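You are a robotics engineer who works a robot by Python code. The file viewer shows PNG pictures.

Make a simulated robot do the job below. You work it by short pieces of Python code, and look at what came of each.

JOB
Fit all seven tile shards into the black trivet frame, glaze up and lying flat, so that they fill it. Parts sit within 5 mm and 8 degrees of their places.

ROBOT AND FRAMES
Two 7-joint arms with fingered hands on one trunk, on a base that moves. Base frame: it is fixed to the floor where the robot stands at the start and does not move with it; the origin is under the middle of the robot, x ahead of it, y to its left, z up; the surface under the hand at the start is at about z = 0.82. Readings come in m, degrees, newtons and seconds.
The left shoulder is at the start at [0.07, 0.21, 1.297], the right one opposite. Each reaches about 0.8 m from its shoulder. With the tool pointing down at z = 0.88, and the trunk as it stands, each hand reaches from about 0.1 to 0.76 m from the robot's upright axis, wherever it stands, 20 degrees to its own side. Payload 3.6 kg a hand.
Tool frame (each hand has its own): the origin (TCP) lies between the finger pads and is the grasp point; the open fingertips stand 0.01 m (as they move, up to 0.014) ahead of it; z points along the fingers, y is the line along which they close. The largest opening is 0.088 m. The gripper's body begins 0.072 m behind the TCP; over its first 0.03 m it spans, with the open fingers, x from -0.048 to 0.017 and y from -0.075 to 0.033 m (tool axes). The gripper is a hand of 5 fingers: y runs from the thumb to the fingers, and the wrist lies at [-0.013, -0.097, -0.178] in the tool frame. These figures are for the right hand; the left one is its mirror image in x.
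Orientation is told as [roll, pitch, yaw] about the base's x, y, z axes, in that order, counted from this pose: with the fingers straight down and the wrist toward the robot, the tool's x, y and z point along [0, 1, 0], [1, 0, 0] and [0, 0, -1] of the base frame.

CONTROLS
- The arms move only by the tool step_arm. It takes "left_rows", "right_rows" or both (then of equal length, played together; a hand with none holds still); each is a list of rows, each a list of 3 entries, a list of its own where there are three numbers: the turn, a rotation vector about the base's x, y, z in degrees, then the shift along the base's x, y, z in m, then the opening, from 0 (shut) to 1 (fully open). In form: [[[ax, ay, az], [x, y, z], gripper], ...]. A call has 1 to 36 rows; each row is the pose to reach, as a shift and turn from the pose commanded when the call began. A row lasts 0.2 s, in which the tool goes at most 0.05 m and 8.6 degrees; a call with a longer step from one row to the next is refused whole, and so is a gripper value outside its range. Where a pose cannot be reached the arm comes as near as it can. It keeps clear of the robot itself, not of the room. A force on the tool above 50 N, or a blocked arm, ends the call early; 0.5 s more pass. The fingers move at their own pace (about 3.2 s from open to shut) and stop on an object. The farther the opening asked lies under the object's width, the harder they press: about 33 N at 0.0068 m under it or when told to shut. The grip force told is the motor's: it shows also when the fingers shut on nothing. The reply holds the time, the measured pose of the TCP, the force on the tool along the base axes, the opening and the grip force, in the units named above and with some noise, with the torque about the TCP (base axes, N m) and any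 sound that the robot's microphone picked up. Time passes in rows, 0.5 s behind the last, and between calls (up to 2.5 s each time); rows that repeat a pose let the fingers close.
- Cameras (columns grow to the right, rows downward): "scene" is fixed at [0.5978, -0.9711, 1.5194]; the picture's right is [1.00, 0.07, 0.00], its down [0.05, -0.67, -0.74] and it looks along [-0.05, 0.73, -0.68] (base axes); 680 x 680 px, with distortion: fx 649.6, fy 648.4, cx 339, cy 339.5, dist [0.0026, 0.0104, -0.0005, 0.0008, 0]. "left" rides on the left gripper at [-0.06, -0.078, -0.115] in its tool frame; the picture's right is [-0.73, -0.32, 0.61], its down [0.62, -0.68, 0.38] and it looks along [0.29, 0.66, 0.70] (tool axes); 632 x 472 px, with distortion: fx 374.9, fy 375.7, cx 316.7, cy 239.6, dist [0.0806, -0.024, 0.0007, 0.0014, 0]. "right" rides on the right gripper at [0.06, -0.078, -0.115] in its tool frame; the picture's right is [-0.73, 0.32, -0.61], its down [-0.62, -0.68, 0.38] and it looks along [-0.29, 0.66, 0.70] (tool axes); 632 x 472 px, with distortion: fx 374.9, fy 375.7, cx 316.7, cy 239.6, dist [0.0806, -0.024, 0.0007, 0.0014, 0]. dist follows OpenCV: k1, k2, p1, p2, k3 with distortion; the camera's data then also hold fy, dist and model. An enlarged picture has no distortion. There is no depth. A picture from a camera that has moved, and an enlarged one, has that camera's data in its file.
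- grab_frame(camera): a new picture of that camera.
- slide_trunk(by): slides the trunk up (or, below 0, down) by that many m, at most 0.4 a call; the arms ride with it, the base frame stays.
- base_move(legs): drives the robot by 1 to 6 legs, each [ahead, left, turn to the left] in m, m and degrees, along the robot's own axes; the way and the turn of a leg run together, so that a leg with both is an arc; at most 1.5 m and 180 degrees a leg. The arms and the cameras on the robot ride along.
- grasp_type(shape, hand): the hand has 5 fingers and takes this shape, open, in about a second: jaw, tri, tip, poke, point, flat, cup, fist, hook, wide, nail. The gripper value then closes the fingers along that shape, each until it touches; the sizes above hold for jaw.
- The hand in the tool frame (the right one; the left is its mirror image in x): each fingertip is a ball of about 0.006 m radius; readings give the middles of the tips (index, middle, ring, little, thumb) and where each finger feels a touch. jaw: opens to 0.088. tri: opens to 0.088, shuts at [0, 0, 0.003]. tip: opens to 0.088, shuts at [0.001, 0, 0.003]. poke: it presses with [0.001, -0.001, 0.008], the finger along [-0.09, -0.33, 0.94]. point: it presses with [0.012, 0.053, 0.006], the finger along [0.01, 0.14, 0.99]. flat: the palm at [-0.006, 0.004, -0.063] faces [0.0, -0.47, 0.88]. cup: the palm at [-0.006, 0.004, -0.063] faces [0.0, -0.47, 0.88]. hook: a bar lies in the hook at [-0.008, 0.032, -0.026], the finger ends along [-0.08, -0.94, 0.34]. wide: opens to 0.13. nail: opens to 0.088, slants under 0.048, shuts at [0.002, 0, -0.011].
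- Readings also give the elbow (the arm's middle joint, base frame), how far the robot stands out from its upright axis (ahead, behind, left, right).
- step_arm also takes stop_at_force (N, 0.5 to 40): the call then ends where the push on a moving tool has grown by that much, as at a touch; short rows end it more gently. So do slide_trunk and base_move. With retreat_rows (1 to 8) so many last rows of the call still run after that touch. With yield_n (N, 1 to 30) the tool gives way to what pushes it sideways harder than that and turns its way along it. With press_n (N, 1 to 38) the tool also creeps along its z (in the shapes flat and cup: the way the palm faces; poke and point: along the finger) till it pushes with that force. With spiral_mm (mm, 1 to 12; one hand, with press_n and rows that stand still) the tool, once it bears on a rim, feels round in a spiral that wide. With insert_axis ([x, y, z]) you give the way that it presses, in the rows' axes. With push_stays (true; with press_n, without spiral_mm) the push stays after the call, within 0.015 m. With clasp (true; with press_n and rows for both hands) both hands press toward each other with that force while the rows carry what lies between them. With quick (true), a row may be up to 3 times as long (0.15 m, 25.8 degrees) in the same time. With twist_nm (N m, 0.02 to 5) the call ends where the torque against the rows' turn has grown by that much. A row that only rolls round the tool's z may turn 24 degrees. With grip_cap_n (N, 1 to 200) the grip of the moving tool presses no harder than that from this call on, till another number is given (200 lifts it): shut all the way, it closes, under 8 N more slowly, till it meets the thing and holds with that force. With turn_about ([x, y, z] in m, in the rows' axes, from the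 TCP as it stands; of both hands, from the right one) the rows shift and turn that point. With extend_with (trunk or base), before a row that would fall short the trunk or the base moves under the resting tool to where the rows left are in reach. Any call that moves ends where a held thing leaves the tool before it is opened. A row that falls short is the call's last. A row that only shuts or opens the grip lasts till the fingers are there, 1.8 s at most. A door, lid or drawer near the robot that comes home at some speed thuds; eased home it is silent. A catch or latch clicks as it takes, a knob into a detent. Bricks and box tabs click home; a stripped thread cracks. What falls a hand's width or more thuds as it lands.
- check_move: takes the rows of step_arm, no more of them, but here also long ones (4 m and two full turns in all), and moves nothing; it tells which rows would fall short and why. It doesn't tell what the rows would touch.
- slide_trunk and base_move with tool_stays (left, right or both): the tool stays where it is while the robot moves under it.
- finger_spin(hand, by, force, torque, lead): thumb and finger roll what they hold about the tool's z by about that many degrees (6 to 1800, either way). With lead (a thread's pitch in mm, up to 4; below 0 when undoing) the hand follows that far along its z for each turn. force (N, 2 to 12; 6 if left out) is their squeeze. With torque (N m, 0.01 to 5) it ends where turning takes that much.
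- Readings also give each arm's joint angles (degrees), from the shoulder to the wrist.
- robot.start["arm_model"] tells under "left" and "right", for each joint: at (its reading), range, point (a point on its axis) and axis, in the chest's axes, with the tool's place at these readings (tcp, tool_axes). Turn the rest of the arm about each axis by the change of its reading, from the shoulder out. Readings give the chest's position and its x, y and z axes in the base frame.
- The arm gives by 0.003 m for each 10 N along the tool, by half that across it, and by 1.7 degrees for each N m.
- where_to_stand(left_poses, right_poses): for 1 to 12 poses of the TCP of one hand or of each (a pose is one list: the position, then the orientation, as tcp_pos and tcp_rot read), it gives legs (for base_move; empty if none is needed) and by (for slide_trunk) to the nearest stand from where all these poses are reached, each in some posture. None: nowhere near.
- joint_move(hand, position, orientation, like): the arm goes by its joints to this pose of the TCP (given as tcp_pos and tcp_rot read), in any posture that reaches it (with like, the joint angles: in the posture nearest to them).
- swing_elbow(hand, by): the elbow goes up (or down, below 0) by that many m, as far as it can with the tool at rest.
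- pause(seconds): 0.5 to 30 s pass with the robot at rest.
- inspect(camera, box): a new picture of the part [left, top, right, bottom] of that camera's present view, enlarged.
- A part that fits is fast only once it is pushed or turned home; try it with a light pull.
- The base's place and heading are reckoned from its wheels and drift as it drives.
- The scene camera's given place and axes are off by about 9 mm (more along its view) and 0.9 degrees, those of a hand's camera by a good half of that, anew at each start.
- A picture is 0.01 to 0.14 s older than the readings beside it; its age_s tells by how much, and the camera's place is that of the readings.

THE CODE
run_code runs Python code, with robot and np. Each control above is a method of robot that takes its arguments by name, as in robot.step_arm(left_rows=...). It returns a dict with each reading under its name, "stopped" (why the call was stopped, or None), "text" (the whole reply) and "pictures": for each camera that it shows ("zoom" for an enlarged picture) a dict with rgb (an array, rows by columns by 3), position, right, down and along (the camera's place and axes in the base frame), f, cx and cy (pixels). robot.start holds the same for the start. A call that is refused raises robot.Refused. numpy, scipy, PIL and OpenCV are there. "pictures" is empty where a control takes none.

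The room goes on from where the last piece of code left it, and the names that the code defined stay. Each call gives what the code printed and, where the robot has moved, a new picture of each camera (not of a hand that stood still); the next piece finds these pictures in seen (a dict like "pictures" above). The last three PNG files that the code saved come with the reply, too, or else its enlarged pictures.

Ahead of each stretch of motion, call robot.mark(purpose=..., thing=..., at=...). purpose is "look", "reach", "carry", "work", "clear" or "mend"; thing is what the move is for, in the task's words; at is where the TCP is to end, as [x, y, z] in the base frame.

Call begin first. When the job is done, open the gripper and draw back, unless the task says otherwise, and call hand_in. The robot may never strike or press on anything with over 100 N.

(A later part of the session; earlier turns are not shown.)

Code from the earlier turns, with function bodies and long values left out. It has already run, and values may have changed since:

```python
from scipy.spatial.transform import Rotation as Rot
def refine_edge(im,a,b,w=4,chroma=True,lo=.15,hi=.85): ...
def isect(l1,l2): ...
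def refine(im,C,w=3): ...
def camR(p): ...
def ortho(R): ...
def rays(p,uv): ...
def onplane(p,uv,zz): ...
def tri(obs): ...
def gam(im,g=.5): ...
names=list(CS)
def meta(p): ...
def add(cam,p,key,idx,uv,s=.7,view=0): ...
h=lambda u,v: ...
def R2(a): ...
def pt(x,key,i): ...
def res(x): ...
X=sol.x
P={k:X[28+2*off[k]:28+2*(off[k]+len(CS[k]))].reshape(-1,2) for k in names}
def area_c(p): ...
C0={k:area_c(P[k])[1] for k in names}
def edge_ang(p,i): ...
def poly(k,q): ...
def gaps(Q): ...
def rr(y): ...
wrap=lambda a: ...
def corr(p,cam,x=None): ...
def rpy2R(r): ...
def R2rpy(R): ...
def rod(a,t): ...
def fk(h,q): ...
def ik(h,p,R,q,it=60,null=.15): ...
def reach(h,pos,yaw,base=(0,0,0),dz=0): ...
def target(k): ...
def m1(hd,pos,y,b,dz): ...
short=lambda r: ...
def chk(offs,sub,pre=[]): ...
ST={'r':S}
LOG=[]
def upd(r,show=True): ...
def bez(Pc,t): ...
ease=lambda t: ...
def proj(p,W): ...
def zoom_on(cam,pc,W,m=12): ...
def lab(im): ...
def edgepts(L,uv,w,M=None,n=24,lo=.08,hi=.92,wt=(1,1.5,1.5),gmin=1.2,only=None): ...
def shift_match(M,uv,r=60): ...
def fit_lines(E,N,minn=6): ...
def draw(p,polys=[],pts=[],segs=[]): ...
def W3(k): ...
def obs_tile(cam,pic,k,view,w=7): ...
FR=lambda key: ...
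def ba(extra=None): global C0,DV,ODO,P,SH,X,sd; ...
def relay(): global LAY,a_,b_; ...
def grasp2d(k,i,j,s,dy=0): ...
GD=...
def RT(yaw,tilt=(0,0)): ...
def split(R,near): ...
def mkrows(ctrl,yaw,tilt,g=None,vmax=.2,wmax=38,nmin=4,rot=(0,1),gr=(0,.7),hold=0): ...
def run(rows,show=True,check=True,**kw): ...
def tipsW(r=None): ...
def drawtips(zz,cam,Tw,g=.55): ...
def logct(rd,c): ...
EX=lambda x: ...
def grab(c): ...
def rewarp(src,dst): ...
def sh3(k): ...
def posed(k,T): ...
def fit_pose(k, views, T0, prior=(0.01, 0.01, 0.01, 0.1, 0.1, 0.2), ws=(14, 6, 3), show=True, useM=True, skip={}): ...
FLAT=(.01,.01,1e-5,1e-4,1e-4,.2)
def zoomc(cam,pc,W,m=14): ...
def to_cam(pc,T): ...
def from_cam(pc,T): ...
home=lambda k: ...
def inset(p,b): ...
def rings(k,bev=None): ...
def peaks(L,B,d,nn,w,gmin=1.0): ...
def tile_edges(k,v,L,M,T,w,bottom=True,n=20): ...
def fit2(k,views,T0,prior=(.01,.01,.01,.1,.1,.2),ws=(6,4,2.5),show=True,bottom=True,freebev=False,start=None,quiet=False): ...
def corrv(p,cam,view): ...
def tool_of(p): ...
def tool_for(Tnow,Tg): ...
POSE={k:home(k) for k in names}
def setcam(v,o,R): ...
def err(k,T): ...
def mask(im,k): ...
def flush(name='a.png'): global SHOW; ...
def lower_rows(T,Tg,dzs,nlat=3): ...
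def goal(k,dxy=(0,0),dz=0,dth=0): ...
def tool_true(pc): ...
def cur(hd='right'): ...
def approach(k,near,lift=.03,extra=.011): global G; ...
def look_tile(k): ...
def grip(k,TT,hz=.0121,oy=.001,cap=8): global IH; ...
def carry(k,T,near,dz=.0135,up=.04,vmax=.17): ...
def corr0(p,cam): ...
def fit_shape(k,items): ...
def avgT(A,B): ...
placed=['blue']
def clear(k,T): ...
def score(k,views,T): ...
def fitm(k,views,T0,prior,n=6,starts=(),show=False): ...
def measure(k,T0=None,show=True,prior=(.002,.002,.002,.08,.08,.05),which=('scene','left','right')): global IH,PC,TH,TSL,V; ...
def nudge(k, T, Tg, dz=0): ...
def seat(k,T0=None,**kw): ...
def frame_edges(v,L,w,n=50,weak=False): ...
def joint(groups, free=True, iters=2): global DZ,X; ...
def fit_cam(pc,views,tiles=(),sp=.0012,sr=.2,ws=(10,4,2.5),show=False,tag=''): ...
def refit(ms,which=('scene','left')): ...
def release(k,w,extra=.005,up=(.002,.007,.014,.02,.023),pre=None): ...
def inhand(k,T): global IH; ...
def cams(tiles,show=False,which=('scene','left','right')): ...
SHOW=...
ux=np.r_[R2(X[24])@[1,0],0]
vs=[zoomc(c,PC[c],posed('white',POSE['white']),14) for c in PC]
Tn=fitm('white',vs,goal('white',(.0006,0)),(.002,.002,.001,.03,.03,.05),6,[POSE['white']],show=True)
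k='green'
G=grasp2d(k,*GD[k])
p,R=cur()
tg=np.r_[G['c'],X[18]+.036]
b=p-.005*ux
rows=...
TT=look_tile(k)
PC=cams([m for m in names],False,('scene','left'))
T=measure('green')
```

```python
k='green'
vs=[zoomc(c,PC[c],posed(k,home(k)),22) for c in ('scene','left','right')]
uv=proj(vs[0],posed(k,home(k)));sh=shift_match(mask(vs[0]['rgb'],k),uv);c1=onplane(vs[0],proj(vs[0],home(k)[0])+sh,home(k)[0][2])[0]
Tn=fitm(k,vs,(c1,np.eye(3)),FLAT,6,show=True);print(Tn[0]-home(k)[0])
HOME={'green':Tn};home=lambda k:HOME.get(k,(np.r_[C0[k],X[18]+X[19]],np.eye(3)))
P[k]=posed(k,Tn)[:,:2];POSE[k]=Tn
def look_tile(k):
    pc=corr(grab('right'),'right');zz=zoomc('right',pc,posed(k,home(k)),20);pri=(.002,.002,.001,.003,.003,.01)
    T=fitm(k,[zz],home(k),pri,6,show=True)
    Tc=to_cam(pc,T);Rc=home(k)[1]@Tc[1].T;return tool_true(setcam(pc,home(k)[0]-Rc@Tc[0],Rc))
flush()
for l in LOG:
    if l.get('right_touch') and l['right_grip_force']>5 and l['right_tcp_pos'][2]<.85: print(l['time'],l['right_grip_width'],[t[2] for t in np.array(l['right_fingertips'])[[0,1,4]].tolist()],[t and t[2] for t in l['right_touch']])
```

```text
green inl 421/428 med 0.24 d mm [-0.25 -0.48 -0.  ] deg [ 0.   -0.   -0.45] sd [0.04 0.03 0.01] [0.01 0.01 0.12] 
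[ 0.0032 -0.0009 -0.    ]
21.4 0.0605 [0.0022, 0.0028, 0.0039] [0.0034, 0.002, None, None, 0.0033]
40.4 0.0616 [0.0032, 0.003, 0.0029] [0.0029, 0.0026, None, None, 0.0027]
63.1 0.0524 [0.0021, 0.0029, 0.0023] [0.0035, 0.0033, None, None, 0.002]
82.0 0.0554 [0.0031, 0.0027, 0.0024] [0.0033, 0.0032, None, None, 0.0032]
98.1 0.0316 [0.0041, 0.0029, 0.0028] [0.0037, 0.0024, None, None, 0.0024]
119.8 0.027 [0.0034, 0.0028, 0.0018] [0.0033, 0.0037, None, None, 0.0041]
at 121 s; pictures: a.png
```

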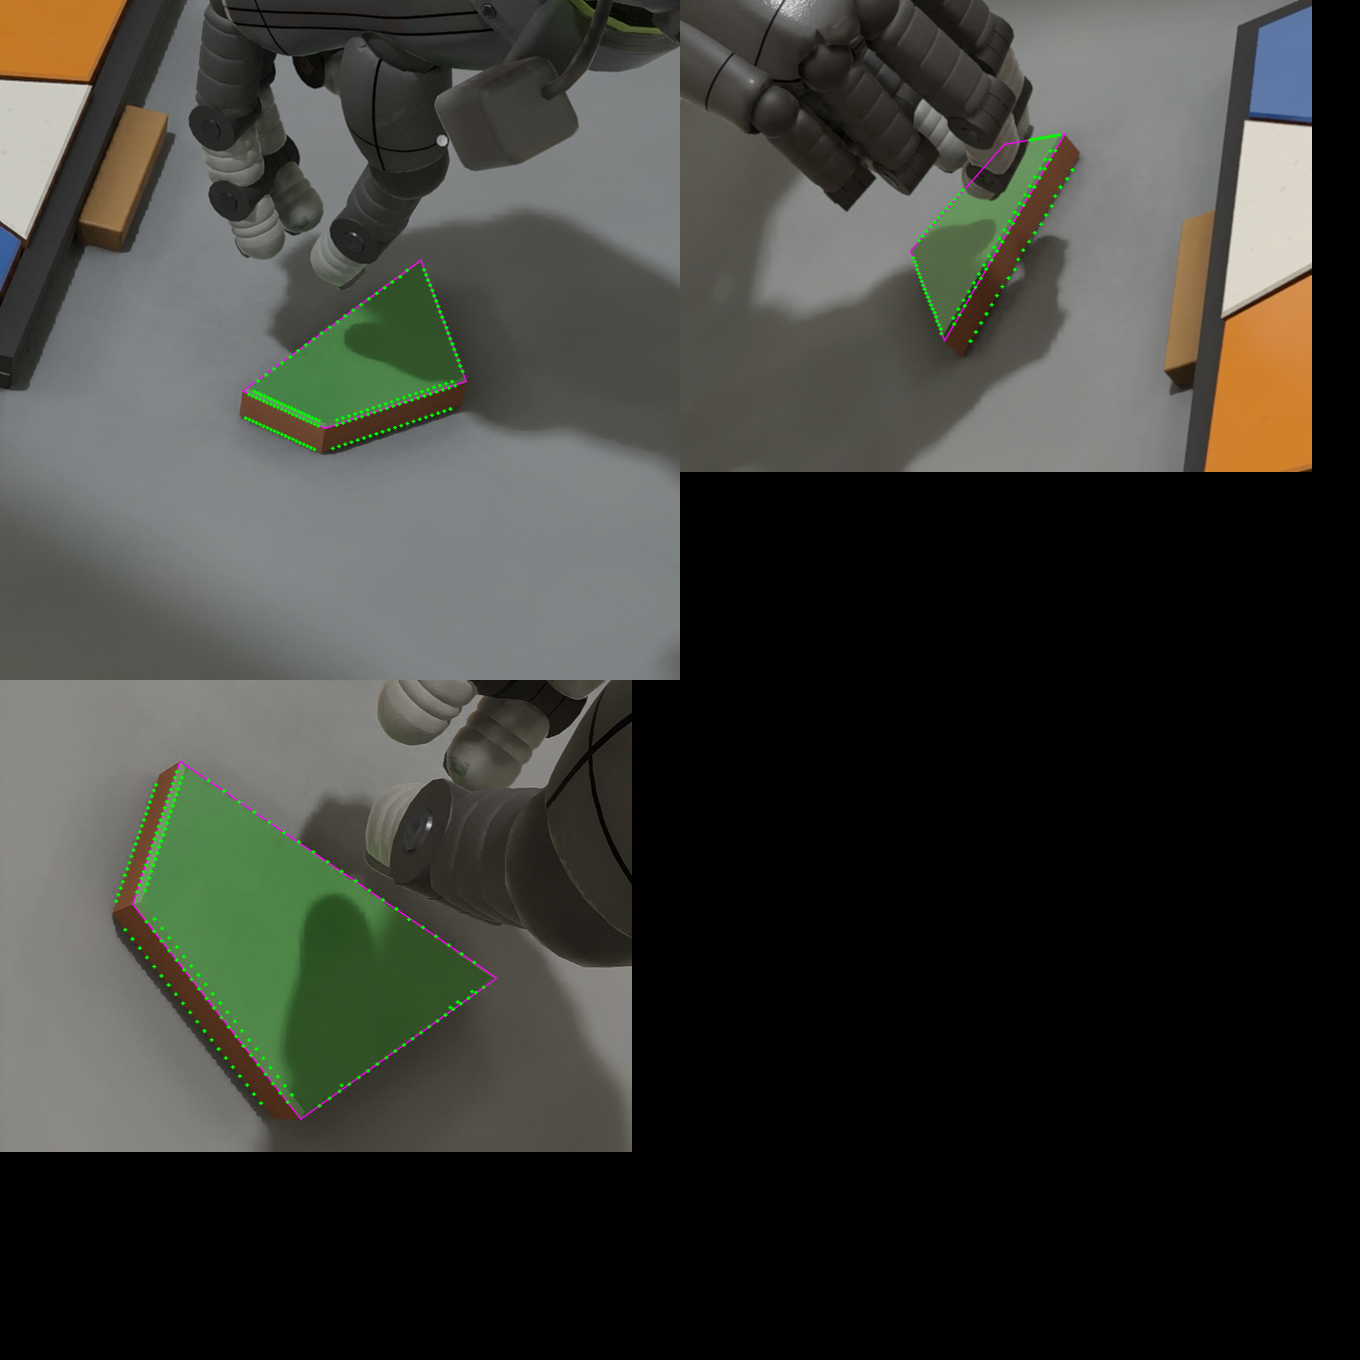

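```python
GD['green']=(0,2,.037,-8);G=grasp2d(k,*GD[k]);print(G['info'])
TT=tool_true(PC['right']);p,R=cur();tg=np.r_[G['c'],X[18]+.026]+(p-TT[0]);ST['g']=.085
robot.mark(purpose='mend',thing='green tile shard',at=[*G['c'],X[18]+.011])
r=run(mkrows([tg+[0,0,.016],tg],G['yaw'],(-2,0),g=(G['w']+.011)/.088,hold=1,nmin=8,gr=(0,.4)),show=False)
TT=look_tile(k);print(TT[0]-np.r_[G['c'],X[18]],split(TT[1],G['yaw']),r['right_grip_width'])
def touch_down(TT,tilt,zs):
    Rg=RT(G['yaw'],tilt);d=np.r_[G['c'],X[18]]-TT[0];rv=Rot.from_matrix(Rg@TT[1].T).as_rotvec(degrees=True)
    rows=[[(rv*min(1,(i+1)/2)).tolist(),[*(d[:2]*min(1,(i+1)/2)).tolist(),float(d[2]+z_*1e-3)],ST['g']] for i,z_ in enumerate(zs)]
    return run(rows,stop_at_force=2.2)
r=touch_down(TT,(-2,0),[23.5,20,16.5,14,12.5,11.6,11,10.5,10,9.5,9,9])
TT=look_tile(k);print(TT[0]-np.r_[G['c'],X[18]],split(TT[1],G['yaw']))
SHOW.append(gam(zoomc('scene',PC['scene'],posed(k,home(k)),10)['rgb'],.6));flush()
```

```text
L 70.2 s 37.0 | thumb at 26.5 of 40.8, slope 11.2 | com off 0.5 | w 31.2 yaw 129.2
green inl 136/136 med 0.10 d mm [-0.03  1.05  0.33] deg [ 0.03 -0.01 -0.01] sd [0.05 0.2  0.31] [0.16 0.16 0.2 ] 
[-0.0003 -0.0009  0.026 ] (np.float64(129.29782473325537), array([-2.1303, -0.2795])) 0.0407
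time: 125.7
right_tcp_pos: [0.7279, -0.2624, 0.8455]
right_tcp_rot: [0.1, -1.5, 129.3]
right_contact_force: [-0.4, -0.7, -0.5]
right_wrist_torque: [0.01, -0.02, -0.01]
right_grip_width: 0.0415
right_grip_force: 0.2
right_shape: tri
right_fingertips: [[0.0072, 0.0272, 0.0035], [-0.0076, 0.0271, 0.0043], [-0.0209, -0.0058, -0.0467], [-0.0309, -0.0067, -0.0514], [0.0001, -0.0272, 0.0031]]
right_joint angles: [55.2, 27.9, -93.7, 50.1, 117.6, -70.2, -121.2]
right_elbow: [0.578, -0.4181, 1.1923]
right joints allow a turn about the tool's z of: [60.0, -70.0]
trunk travel left (down, up): [-0.893, 0.047]
robot x, y, heading: [0.2719, -0.0896, 0.1]
chest position: [0.2775, -0.0883, 1.3572]
stopped in row 8 (right hand): the force on the tool changed by as much as was asked; the commanded pose now lies on the row's line, as far along as the tool got | stopped: stopped in row 8 (right hand): the force on the tool changed by as much as was asked; the commanded pose now lies on the row's line, as far along as the tool got
green inl 126/126 med 0.09 d mm [-0.    0.68 -0.42] deg [ 0.01 -0.01 -0.05] sd [0.12 0.34 0.48] [0.15 0.16 0.19] 
[0.0002 0.0011 0.0114] (np.float64(129.27920098788405), array([-1.5955,  0.1447]))
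at 126 s; pictures: scene, right, a.png
```

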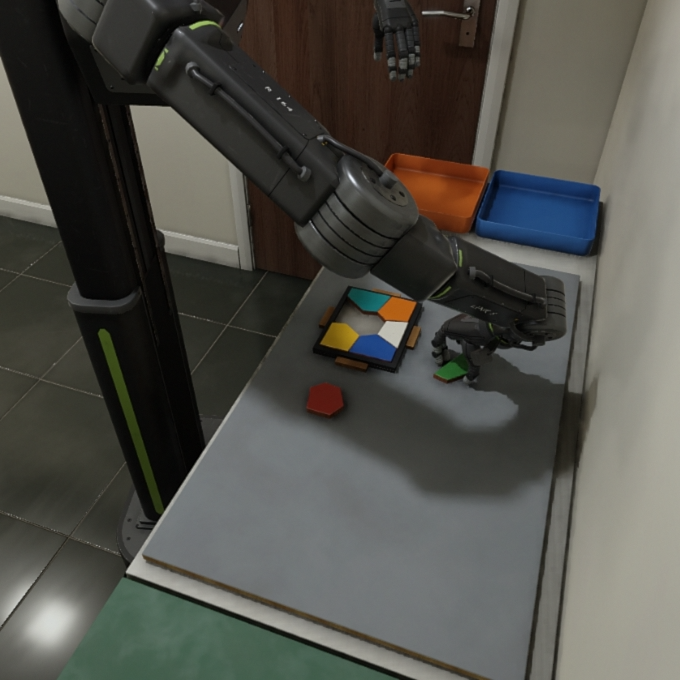

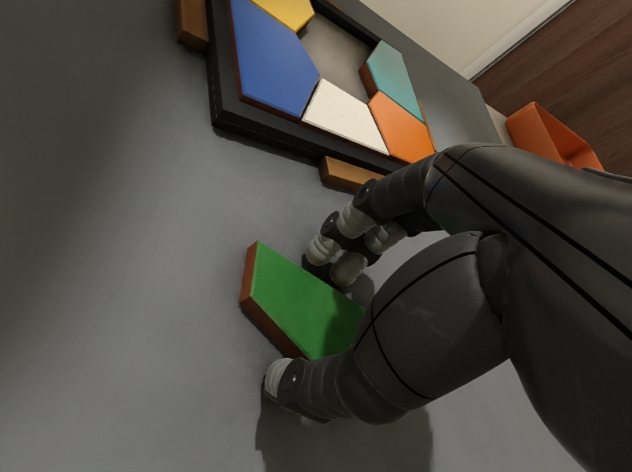

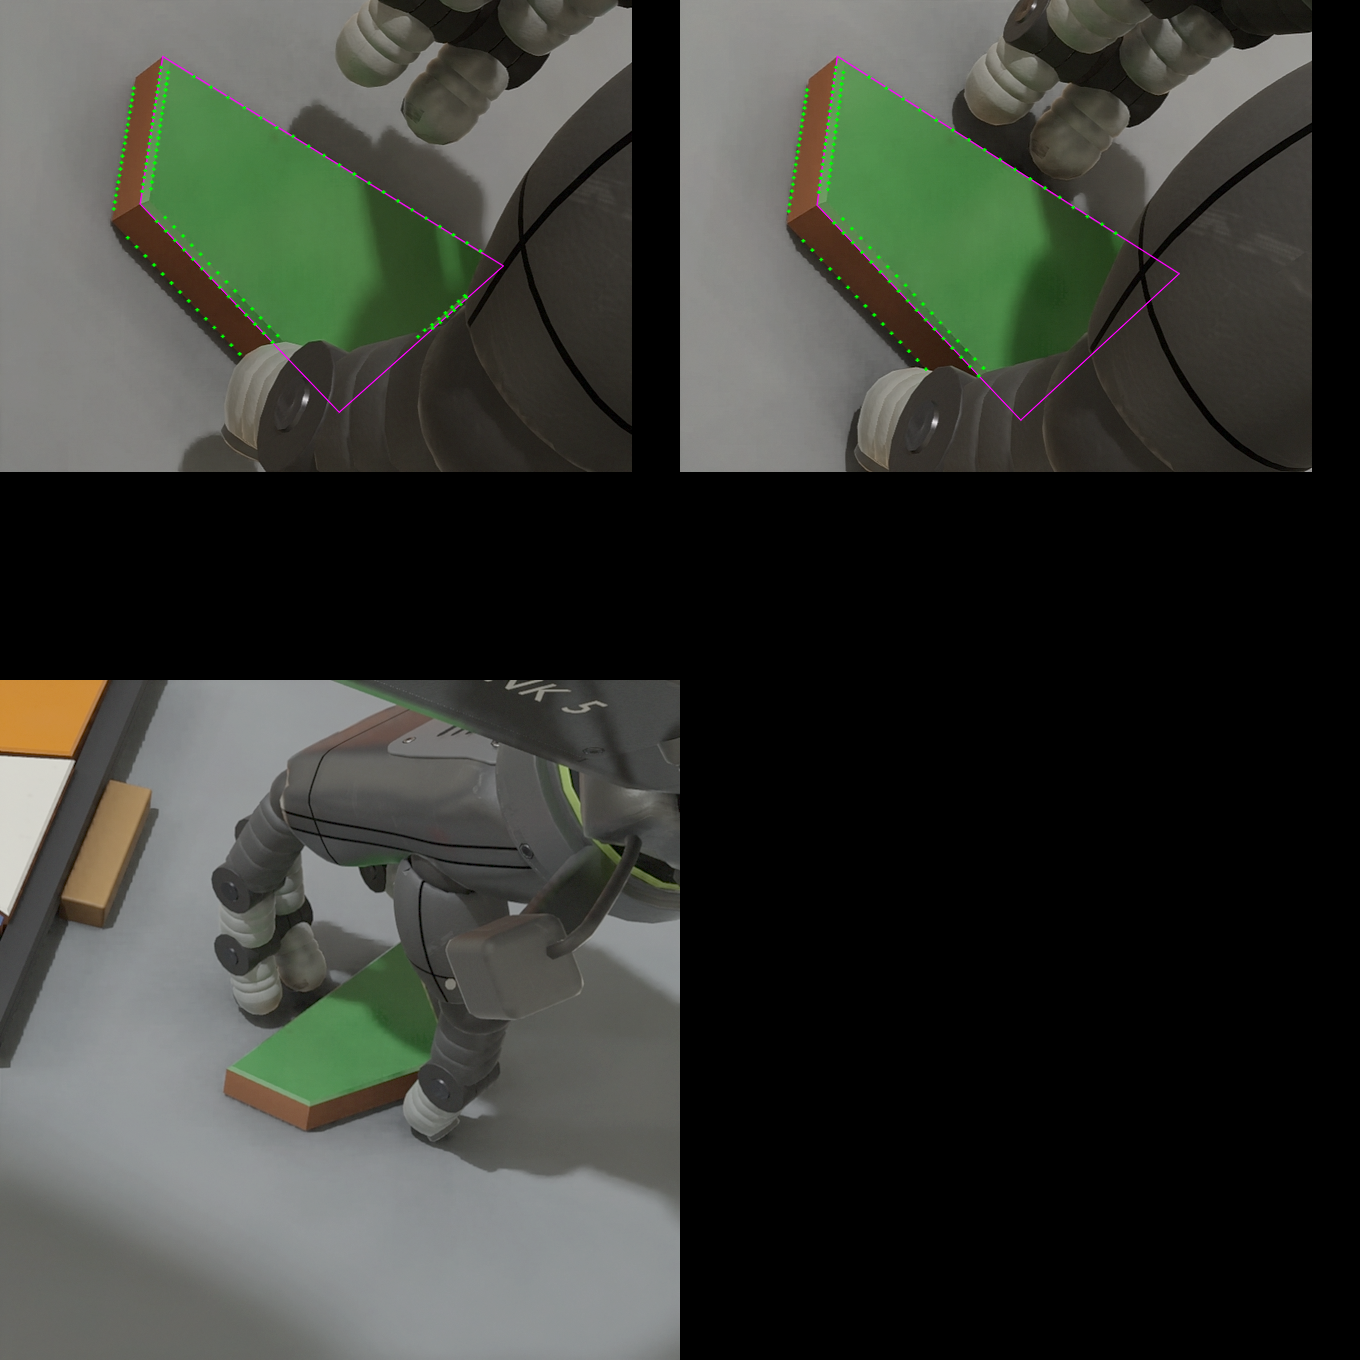

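```python
d=[0,-.0004,-.001]
r=run([[[0,0,0],d,ST['g']],[[0,0,0],d,0],[[0,0,0],d,0]],check=False,grip_cap_n=8)
T=inhand(k,home(k))
pc=corr(grab('right'),'right');tt=tool_true(pc);print('tile in tool',tt[1].T@(T[0]-tt[0]))
SHOW.append(gam(zoomc('scene',PC['scene'],posed(k,home(k)),10)['rgb'],.6));flush()
```

```text
time: 127.9
right_tcp_pos: [0.7283, -0.2632, 0.8461]
right_tcp_rot: [0.0, -1.5, 129.4]
right_contact_force: [0.9, -1.3, 3.6]
right_mean force: [0.62, -1.61, 3.79]
right_wrist_torque: [-0.12, -0.07, 0.03]
right_grip_width: 0.0244
right_grip_force: 8.5
right_shape: tri
right_fingertips: [[0.0073, 0.0142, 0.0027], [-0.0075, 0.0164, 0.0025], [-0.0189, -0.006, -0.0517], [-0.03, -0.0062, -0.0564], [0.0001, -0.0247, 0.0028]]
right_touch: [[0.0077, 0.0095, 0.0028], [-0.0074, 0.012, 0.0028], -, -, [0.0005, -0.0224, 0.0051]]
right_joint angles: [55.2, 27.8, -93.6, 49.7, 117.5, -70.2, -121.3]
right_elbow: [0.5779, -0.412, 1.1935]
right joints allow a turn about the tool's z of: [60.0, -70.0]
trunk travel left (down, up): [-0.893, 0.047]
robot x, y, heading: [0.2719, -0.0896, 0.1]
chest position: [0.2772, -0.0884, 1.3573] | stopped: None
green inl 62/66 med 0.09 d mm [-1.62 -0.53  0.19] deg [-0.04  0.02 -1.01] sd [0.11 0.35 0.57] [0.27 0.28 0.49] 
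tile in tool [0.0007 0.0038 0.004 ]
at 128 s; pictures: scene, right, a.png
```

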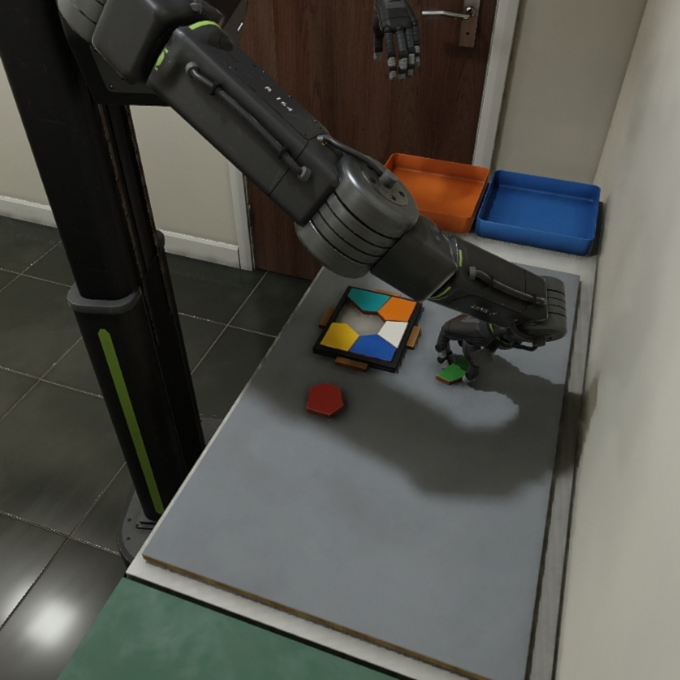

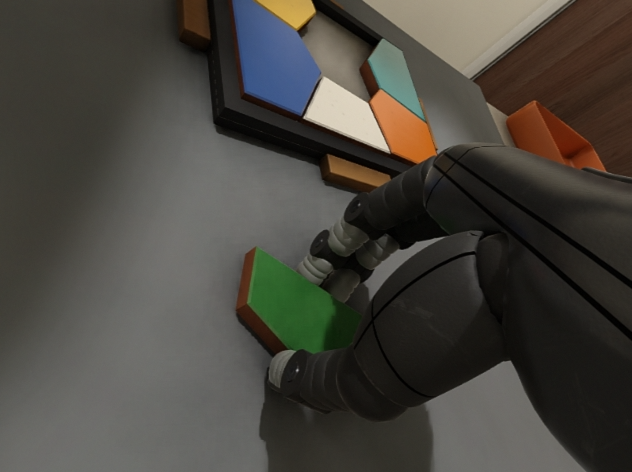

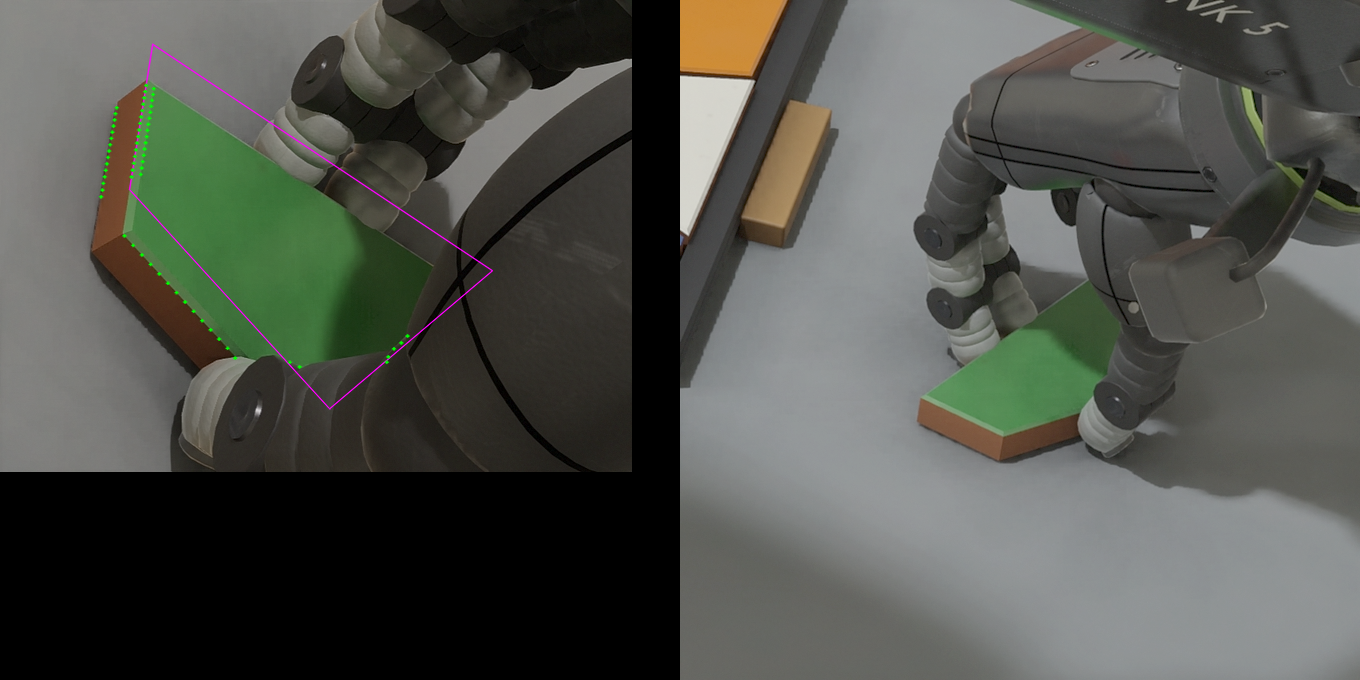

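```python
robot.mark(purpose='carry',thing='green tile shard',at=[.5594,-.1497,.858])
r=run([[[0,0,0],[0,0,z_],0] for z_ in (.0007,.0018,.0035,.006,.009,.011)],check=False)
PC=cams([m for m in names if m!=k])
T0=(home(k)[0]+[0,0,.010],home(k)[1]);vs=[zoomc(c,PC[c],posed(k,T0),24) for c in ('scene','left','right')]
sh=shift_match(mask(vs[0]['rgb'],k),proj(vs[0],posed(k,T0)));c1=onplane(vs[0],proj(vs[0],T0[0])+sh,T0[0][2])[0]
T=fitm(k,vs,(c1,T0[1]),(.003,.003,.002,.06,.06,.1),10,show=True);IH=to_cam(PC['right'],T);print(T[0]-home(k)[0]);flush()
```

```text
time: 129.6
right_tcp_pos: [0.7281, -0.2627, 0.8562]
right_tcp_rot: [0.1, -1.6, 129.3]
right_contact_force: [0.0, -0.7, 0.5]
right_wrist_torque: [0.01, 0.02, 0.05]
right_grip_width: 0.0232
right_grip_force: 5.9
right_shape: tri
right_fingertips: [[0.0073, 0.0153, 0.0044], [-0.0064, 0.0161, 0.0033], [-0.0216, -0.0038, -0.0552], [-0.0298, -0.0056, -0.0589], [-0.0007, -0.0239, 0.0036]]
right_touch: [[0.0069, 0.0101, 0.0036], [-0.0079, 0.0123, 0.0034], -, -, [-0.001, -0.0202, 0.0023]]
right_joint angles: [55.9, 29.8, -93.5, 53.6, 117.0, -70.1, -119.3]
right_elbow: [0.5806, -0.4266, 1.2008]
right joints allow a turn about the tool's z of: [60.0, -70.0]
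trunk travel left (down, up): [-0.893, 0.047]
robot x, y, heading: [0.2719, -0.0896, 0.1]
chest position: [0.2775, -0.0883, 1.3573] | stopped: None
scene cam inl 462/464 med 0.14 [ 0.    0.03 -0.01] [-0.  0. -0.]
left cam inl 379/382 med 0.19 [-0.11  0.94  0.09] [-0.01  0.01  0.01]
right cam inl 250/251 med 0.15 [ 0.3  -0.61 -0.43]
green inl 269/297 med 0.29 d mm [ 1.36  0.61 -0.37] deg [ 0.72 -0.51 -2.35] sd [0.06 0.09 0.09] [0.22 0.25 0.21] 
[ 0.0019 -0.0029  0.0096]
at 130 s; pictures: scene, right, a.png
```

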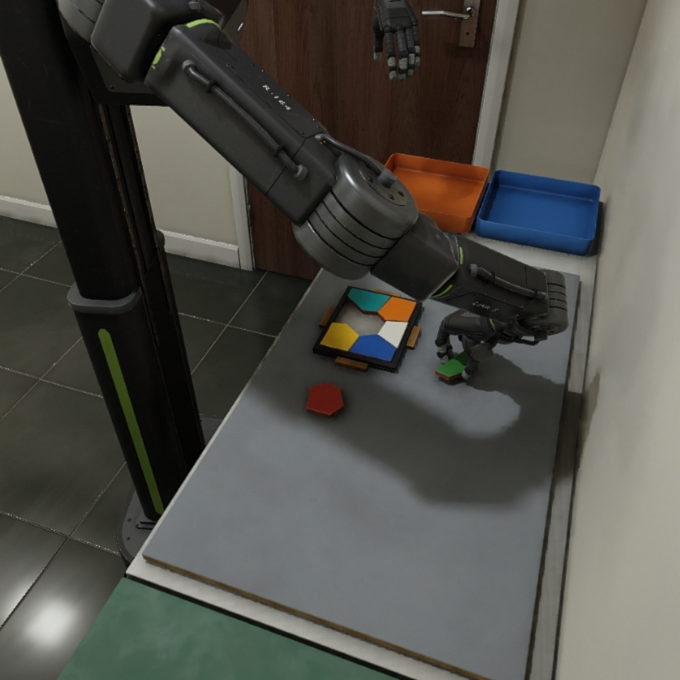

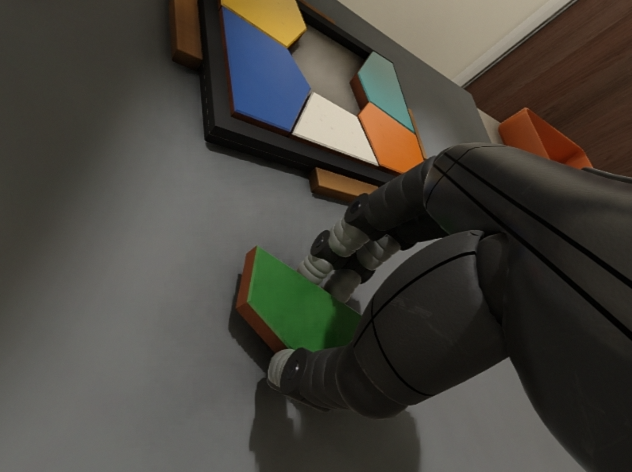

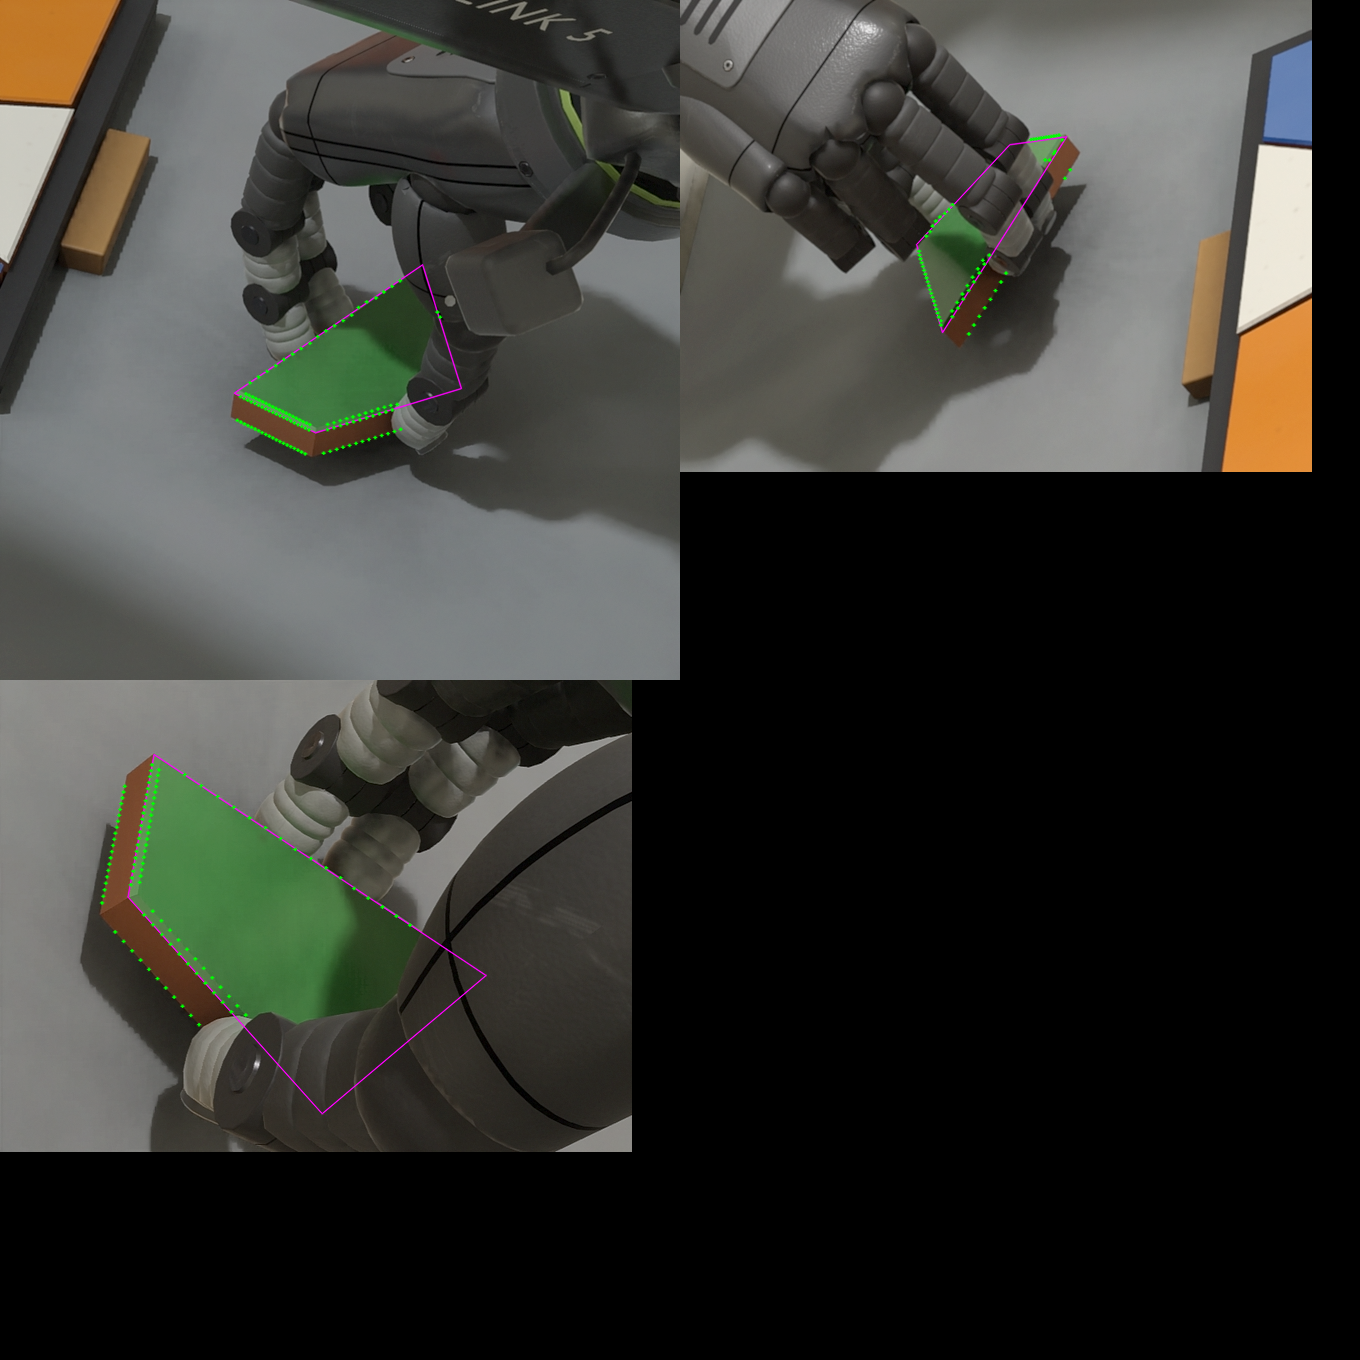

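```python
r=carry('green',T,160,dz=.014,up=.028,vmax=.12)
if not r['stopped']:
    T=measure('green');flush()
```

```text
[ 0.5561 -0.1483  0.8665] 158.92272881844147 [-1.4041  0.9323]
22
time: 134.1
right_tcp_pos: [0.5555, -0.1488, 0.866]
right_tcp_rot: [1.3, -1.6, 158.4]
right_contact_force: [0.3, 0.8, -1.0]
right_wrist_torque: [-0.03, 0.01, 0.03]
right_grip_width: 0.0233
right_grip_force: 5.3
right_shape: tri
right_fingertips: [[0.0074, 0.0139, 0.0043], [-0.0064, 0.0161, 0.0033], [-0.0216, -0.0038, -0.0552], [-0.0298, -0.0056, -0.0589], [-0.0007, -0.0239, 0.0036]]
right_touch: [[0.0067, 0.0099, 0.0037], [-0.0084, 0.0125, 0.0034], -, -, [-0.0006, -0.0202, 0.0031]]
right_joint angles: [56.2, 26.8, -106.3, 91.2, 98.6, -63.9, -100.5]
right_elbow: [0.5796, -0.4137, 1.1885]
right joints allow a turn about the tool's z of: [200.0, -140.0]
trunk travel left (down, up): [-0.893, 0.047]
robot x, y, heading: [0.2719, -0.0896, 0.1]
chest position: [0.2771, -0.0878, 1.3572] | stopped: None
scene cam inl 409/410 med 0.18 [ 0.    0.03 -0.01] [-0. -0. -0.]
left cam inl 238/239 med 0.22 [-0.08  0.69 -0.18] [0.01 0.01 0.04]
right cam inl 175/198 med 0.15 [0.42 0.23 0.36]
green inl 107/109 med 0.04 d mm [ 0.06 -0.02  0.35] deg [-0.52  0.49  1.18] sd [0.56 0.42 1.  ] [0.51 0.7  0.44] 
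  hand: green off (frame axes) mm [-0.29 -0.08] dz 14.37 tilt [-0.9   0.44] turn 0.69
green inl 223/229 med 0.18 d mm [ 0.21  0.25 -0.2 ] deg [ 0.11 -0.11 -0.13] sd [0.05 0.08 0.06] [0.18 0.31 0.14] 
  fixed: green off (frame axes) mm [-0.16  0.21] dz 14.16 tilt [-0.76  0.37] turn 0.55
green inl 324/336 med 0.28 d mm [ 0.13  0.08 -0.19] deg [-0.09 -0.47 -0.38] sd [0.04 0.05 0.05] [0.16 0.24 0.13] 
  all: green off (frame axes) mm [-0.19  0.03] dz 14.18 tilt [-0.86 -0.03] turn 0.31
  clearances green {'near': 0.54, 'teal': 2.15, 'yellow': 1.59}
  clearances green {'near': 0.34, 'teal': 1.97, 'yellow': 1.7}
at 134 s; pictures: scene, right, a.png
```

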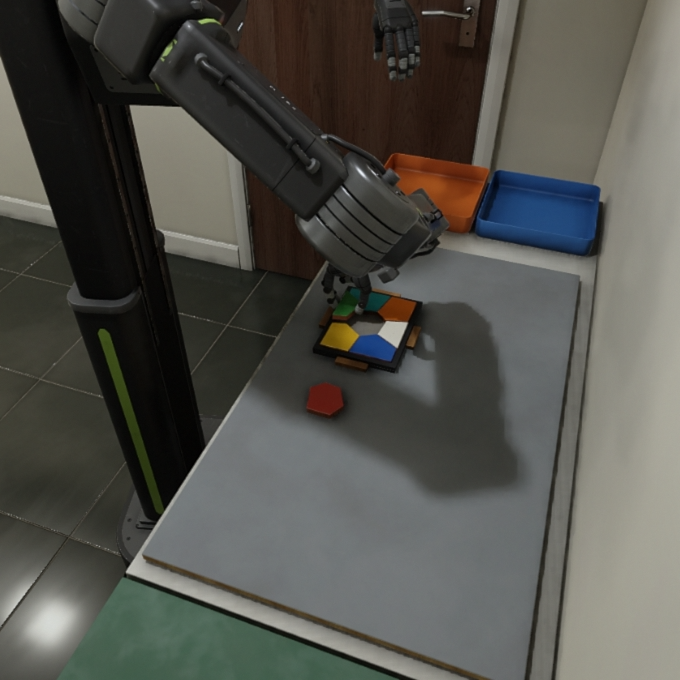

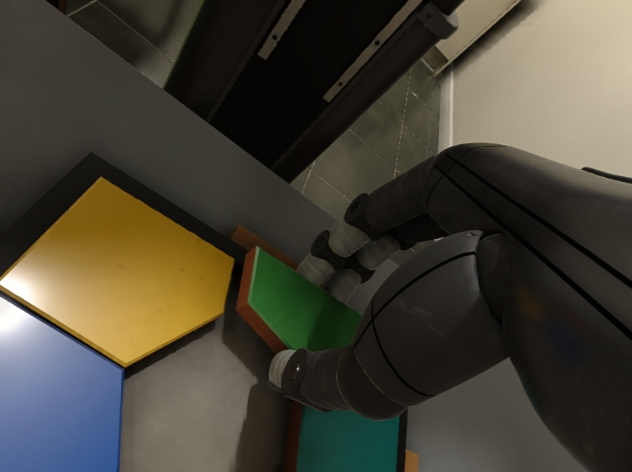

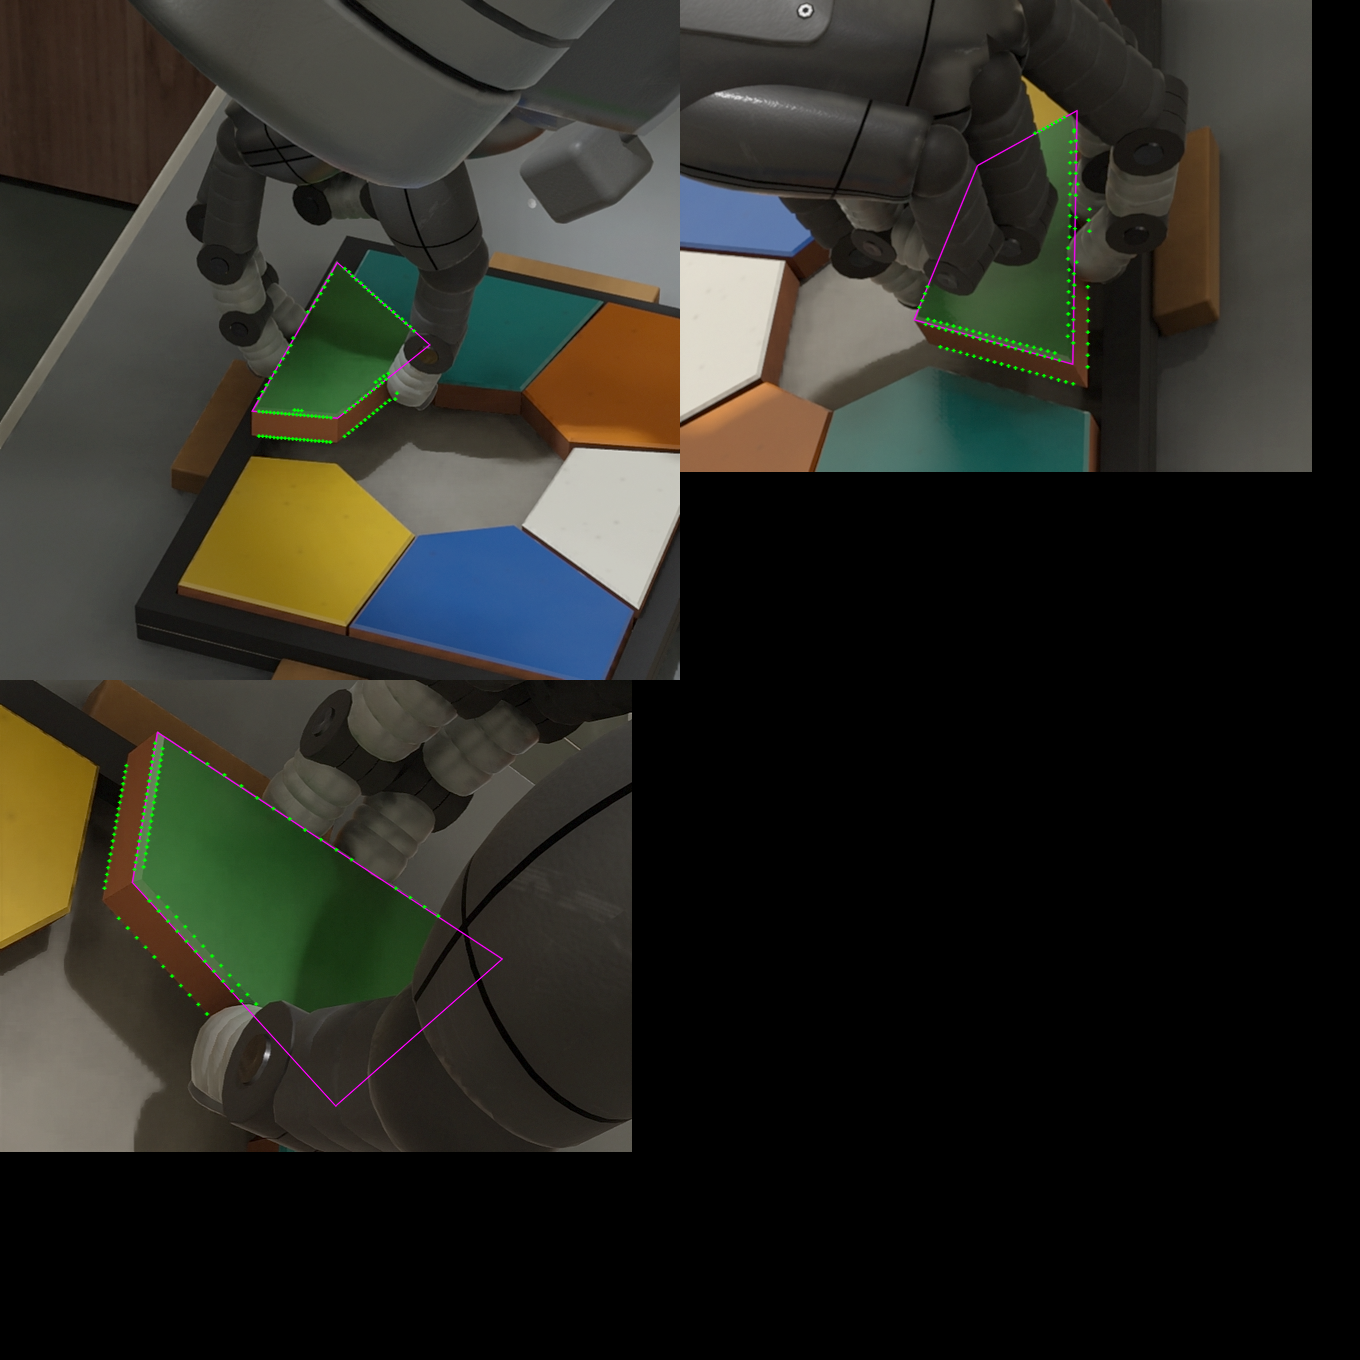

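```python
def tilted(Tg,ax,deg): return (Tg[0],rod(np.r_[R2(X[24])@np.array(ax),0],np.radians(deg))@Tg[1])
Tg=tilted(goal('green',(.0007,.0001)),(0,1),4);clear('green',Tg)
rows=lower_rows(TSL,Tg,np.array([13.2,12,10.7,9.3,7.9,6.6,5.5,4.6,3.9,3.4,3.4])*1e-3,nlat=4)
r=run(rows,stop_at_force=2.8)
T=measure('green');flush();print('bottom corners below rim',((rings(k)[2]@TSL[1].T+TSL[0])[:,2]-X[18]-X[20])*1e3)
```

```text
clearances green {'near': 1.04, 'teal': 1.91, 'yellow': 1.81}
time: 136.5
right_tcp_pos: [0.558, -0.149, 0.8562]
right_tcp_rot: [0.7, -5.2, 158.4]
right_contact_force: [-0.5, -0.6, 0.8]
right_wrist_torque: [0.05, -0.01, -0.05]
right_grip_width: 0.0231
right_grip_force: 5.6
right_shape: tri
right_fingertips: [[0.0074, 0.0139, 0.0043], [-0.0076, 0.0153, 0.0027], [-0.0216, -0.0038, -0.0552], [-0.0298, -0.0056, -0.0589], [-0.0007, -0.0239, 0.0036]]
right_touch: [[0.0074, 0.0107, 0.004], [-0.0089, 0.0134, 0.0059], -, -, [-0.0012, -0.0204, 0.0018]]
right_joint angles: [54.0, 25.8, -104.5, 85.7, 102.6, -65.8, -106.7]
right_elbow: [0.5762, -0.4064, 1.1804]
right joints allow a turn about the tool's z of: [190.0, -140.0]
trunk travel left (down, up): [-0.893, 0.047]
robot x, y, heading: [0.2719, -0.0896, 0.1]
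chest position: [0.2769, -0.0878, 1.3572] | stopped: None
scene cam inl 410/416 med 0.19 [ 0.    0.03 -0.01] [-0. -0. -0.]
left cam inl 241/243 med 0.25 [-0.11  0.66 -0.14] [0.01 0.02 0.04]
right cam inl 226/243 med 0.15 [ 0.5  -0.67 -0.03]
green inl 106/110 med 0.07 d mm [ 0.04 -0.05  0.07] deg [0.19 0.12 0.06] sd [0.61 0.48 0.98] [0.61 0.74 0.52] 
  hand: green off (frame axes) mm [1.91 0.41] dz 4.21 tilt [0.14 4.18] turn 0.75
green inl 175/190 med 0.19 d mm [ 0.22  0.23 -0.15] deg [ 0.11 -0.17 -0.23] sd [0.06 0.08 0.06] [0.18 0.34 0.15] 
  fixed: green off (frame axes) mm [2.05 0.69] dz 4.06 tilt [0.3  4.05] turn 0.53
green inl 284/299 med 0.29 d mm [ 0.18  0.08 -0.15] deg [-0.06 -0.76 -0.46] sd [0.04 0.05 0.05] [0.15 0.22 0.13] 
  all: green off (frame axes) mm [2.06 0.53] dz 4.06 tilt [0.3  3.44] turn 0.30
  clearances green {'near': 2.31, 'teal': 0.6, 'yellow': 1.86}
  clearances green {'near': 2.08, 'teal': 0.49, 'yellow': 1.95}
bottom corners below rim [ 0.0533 -0.3368 -1.8912 -2.6247]
at 137 s; pictures: scene, right, a.png
```

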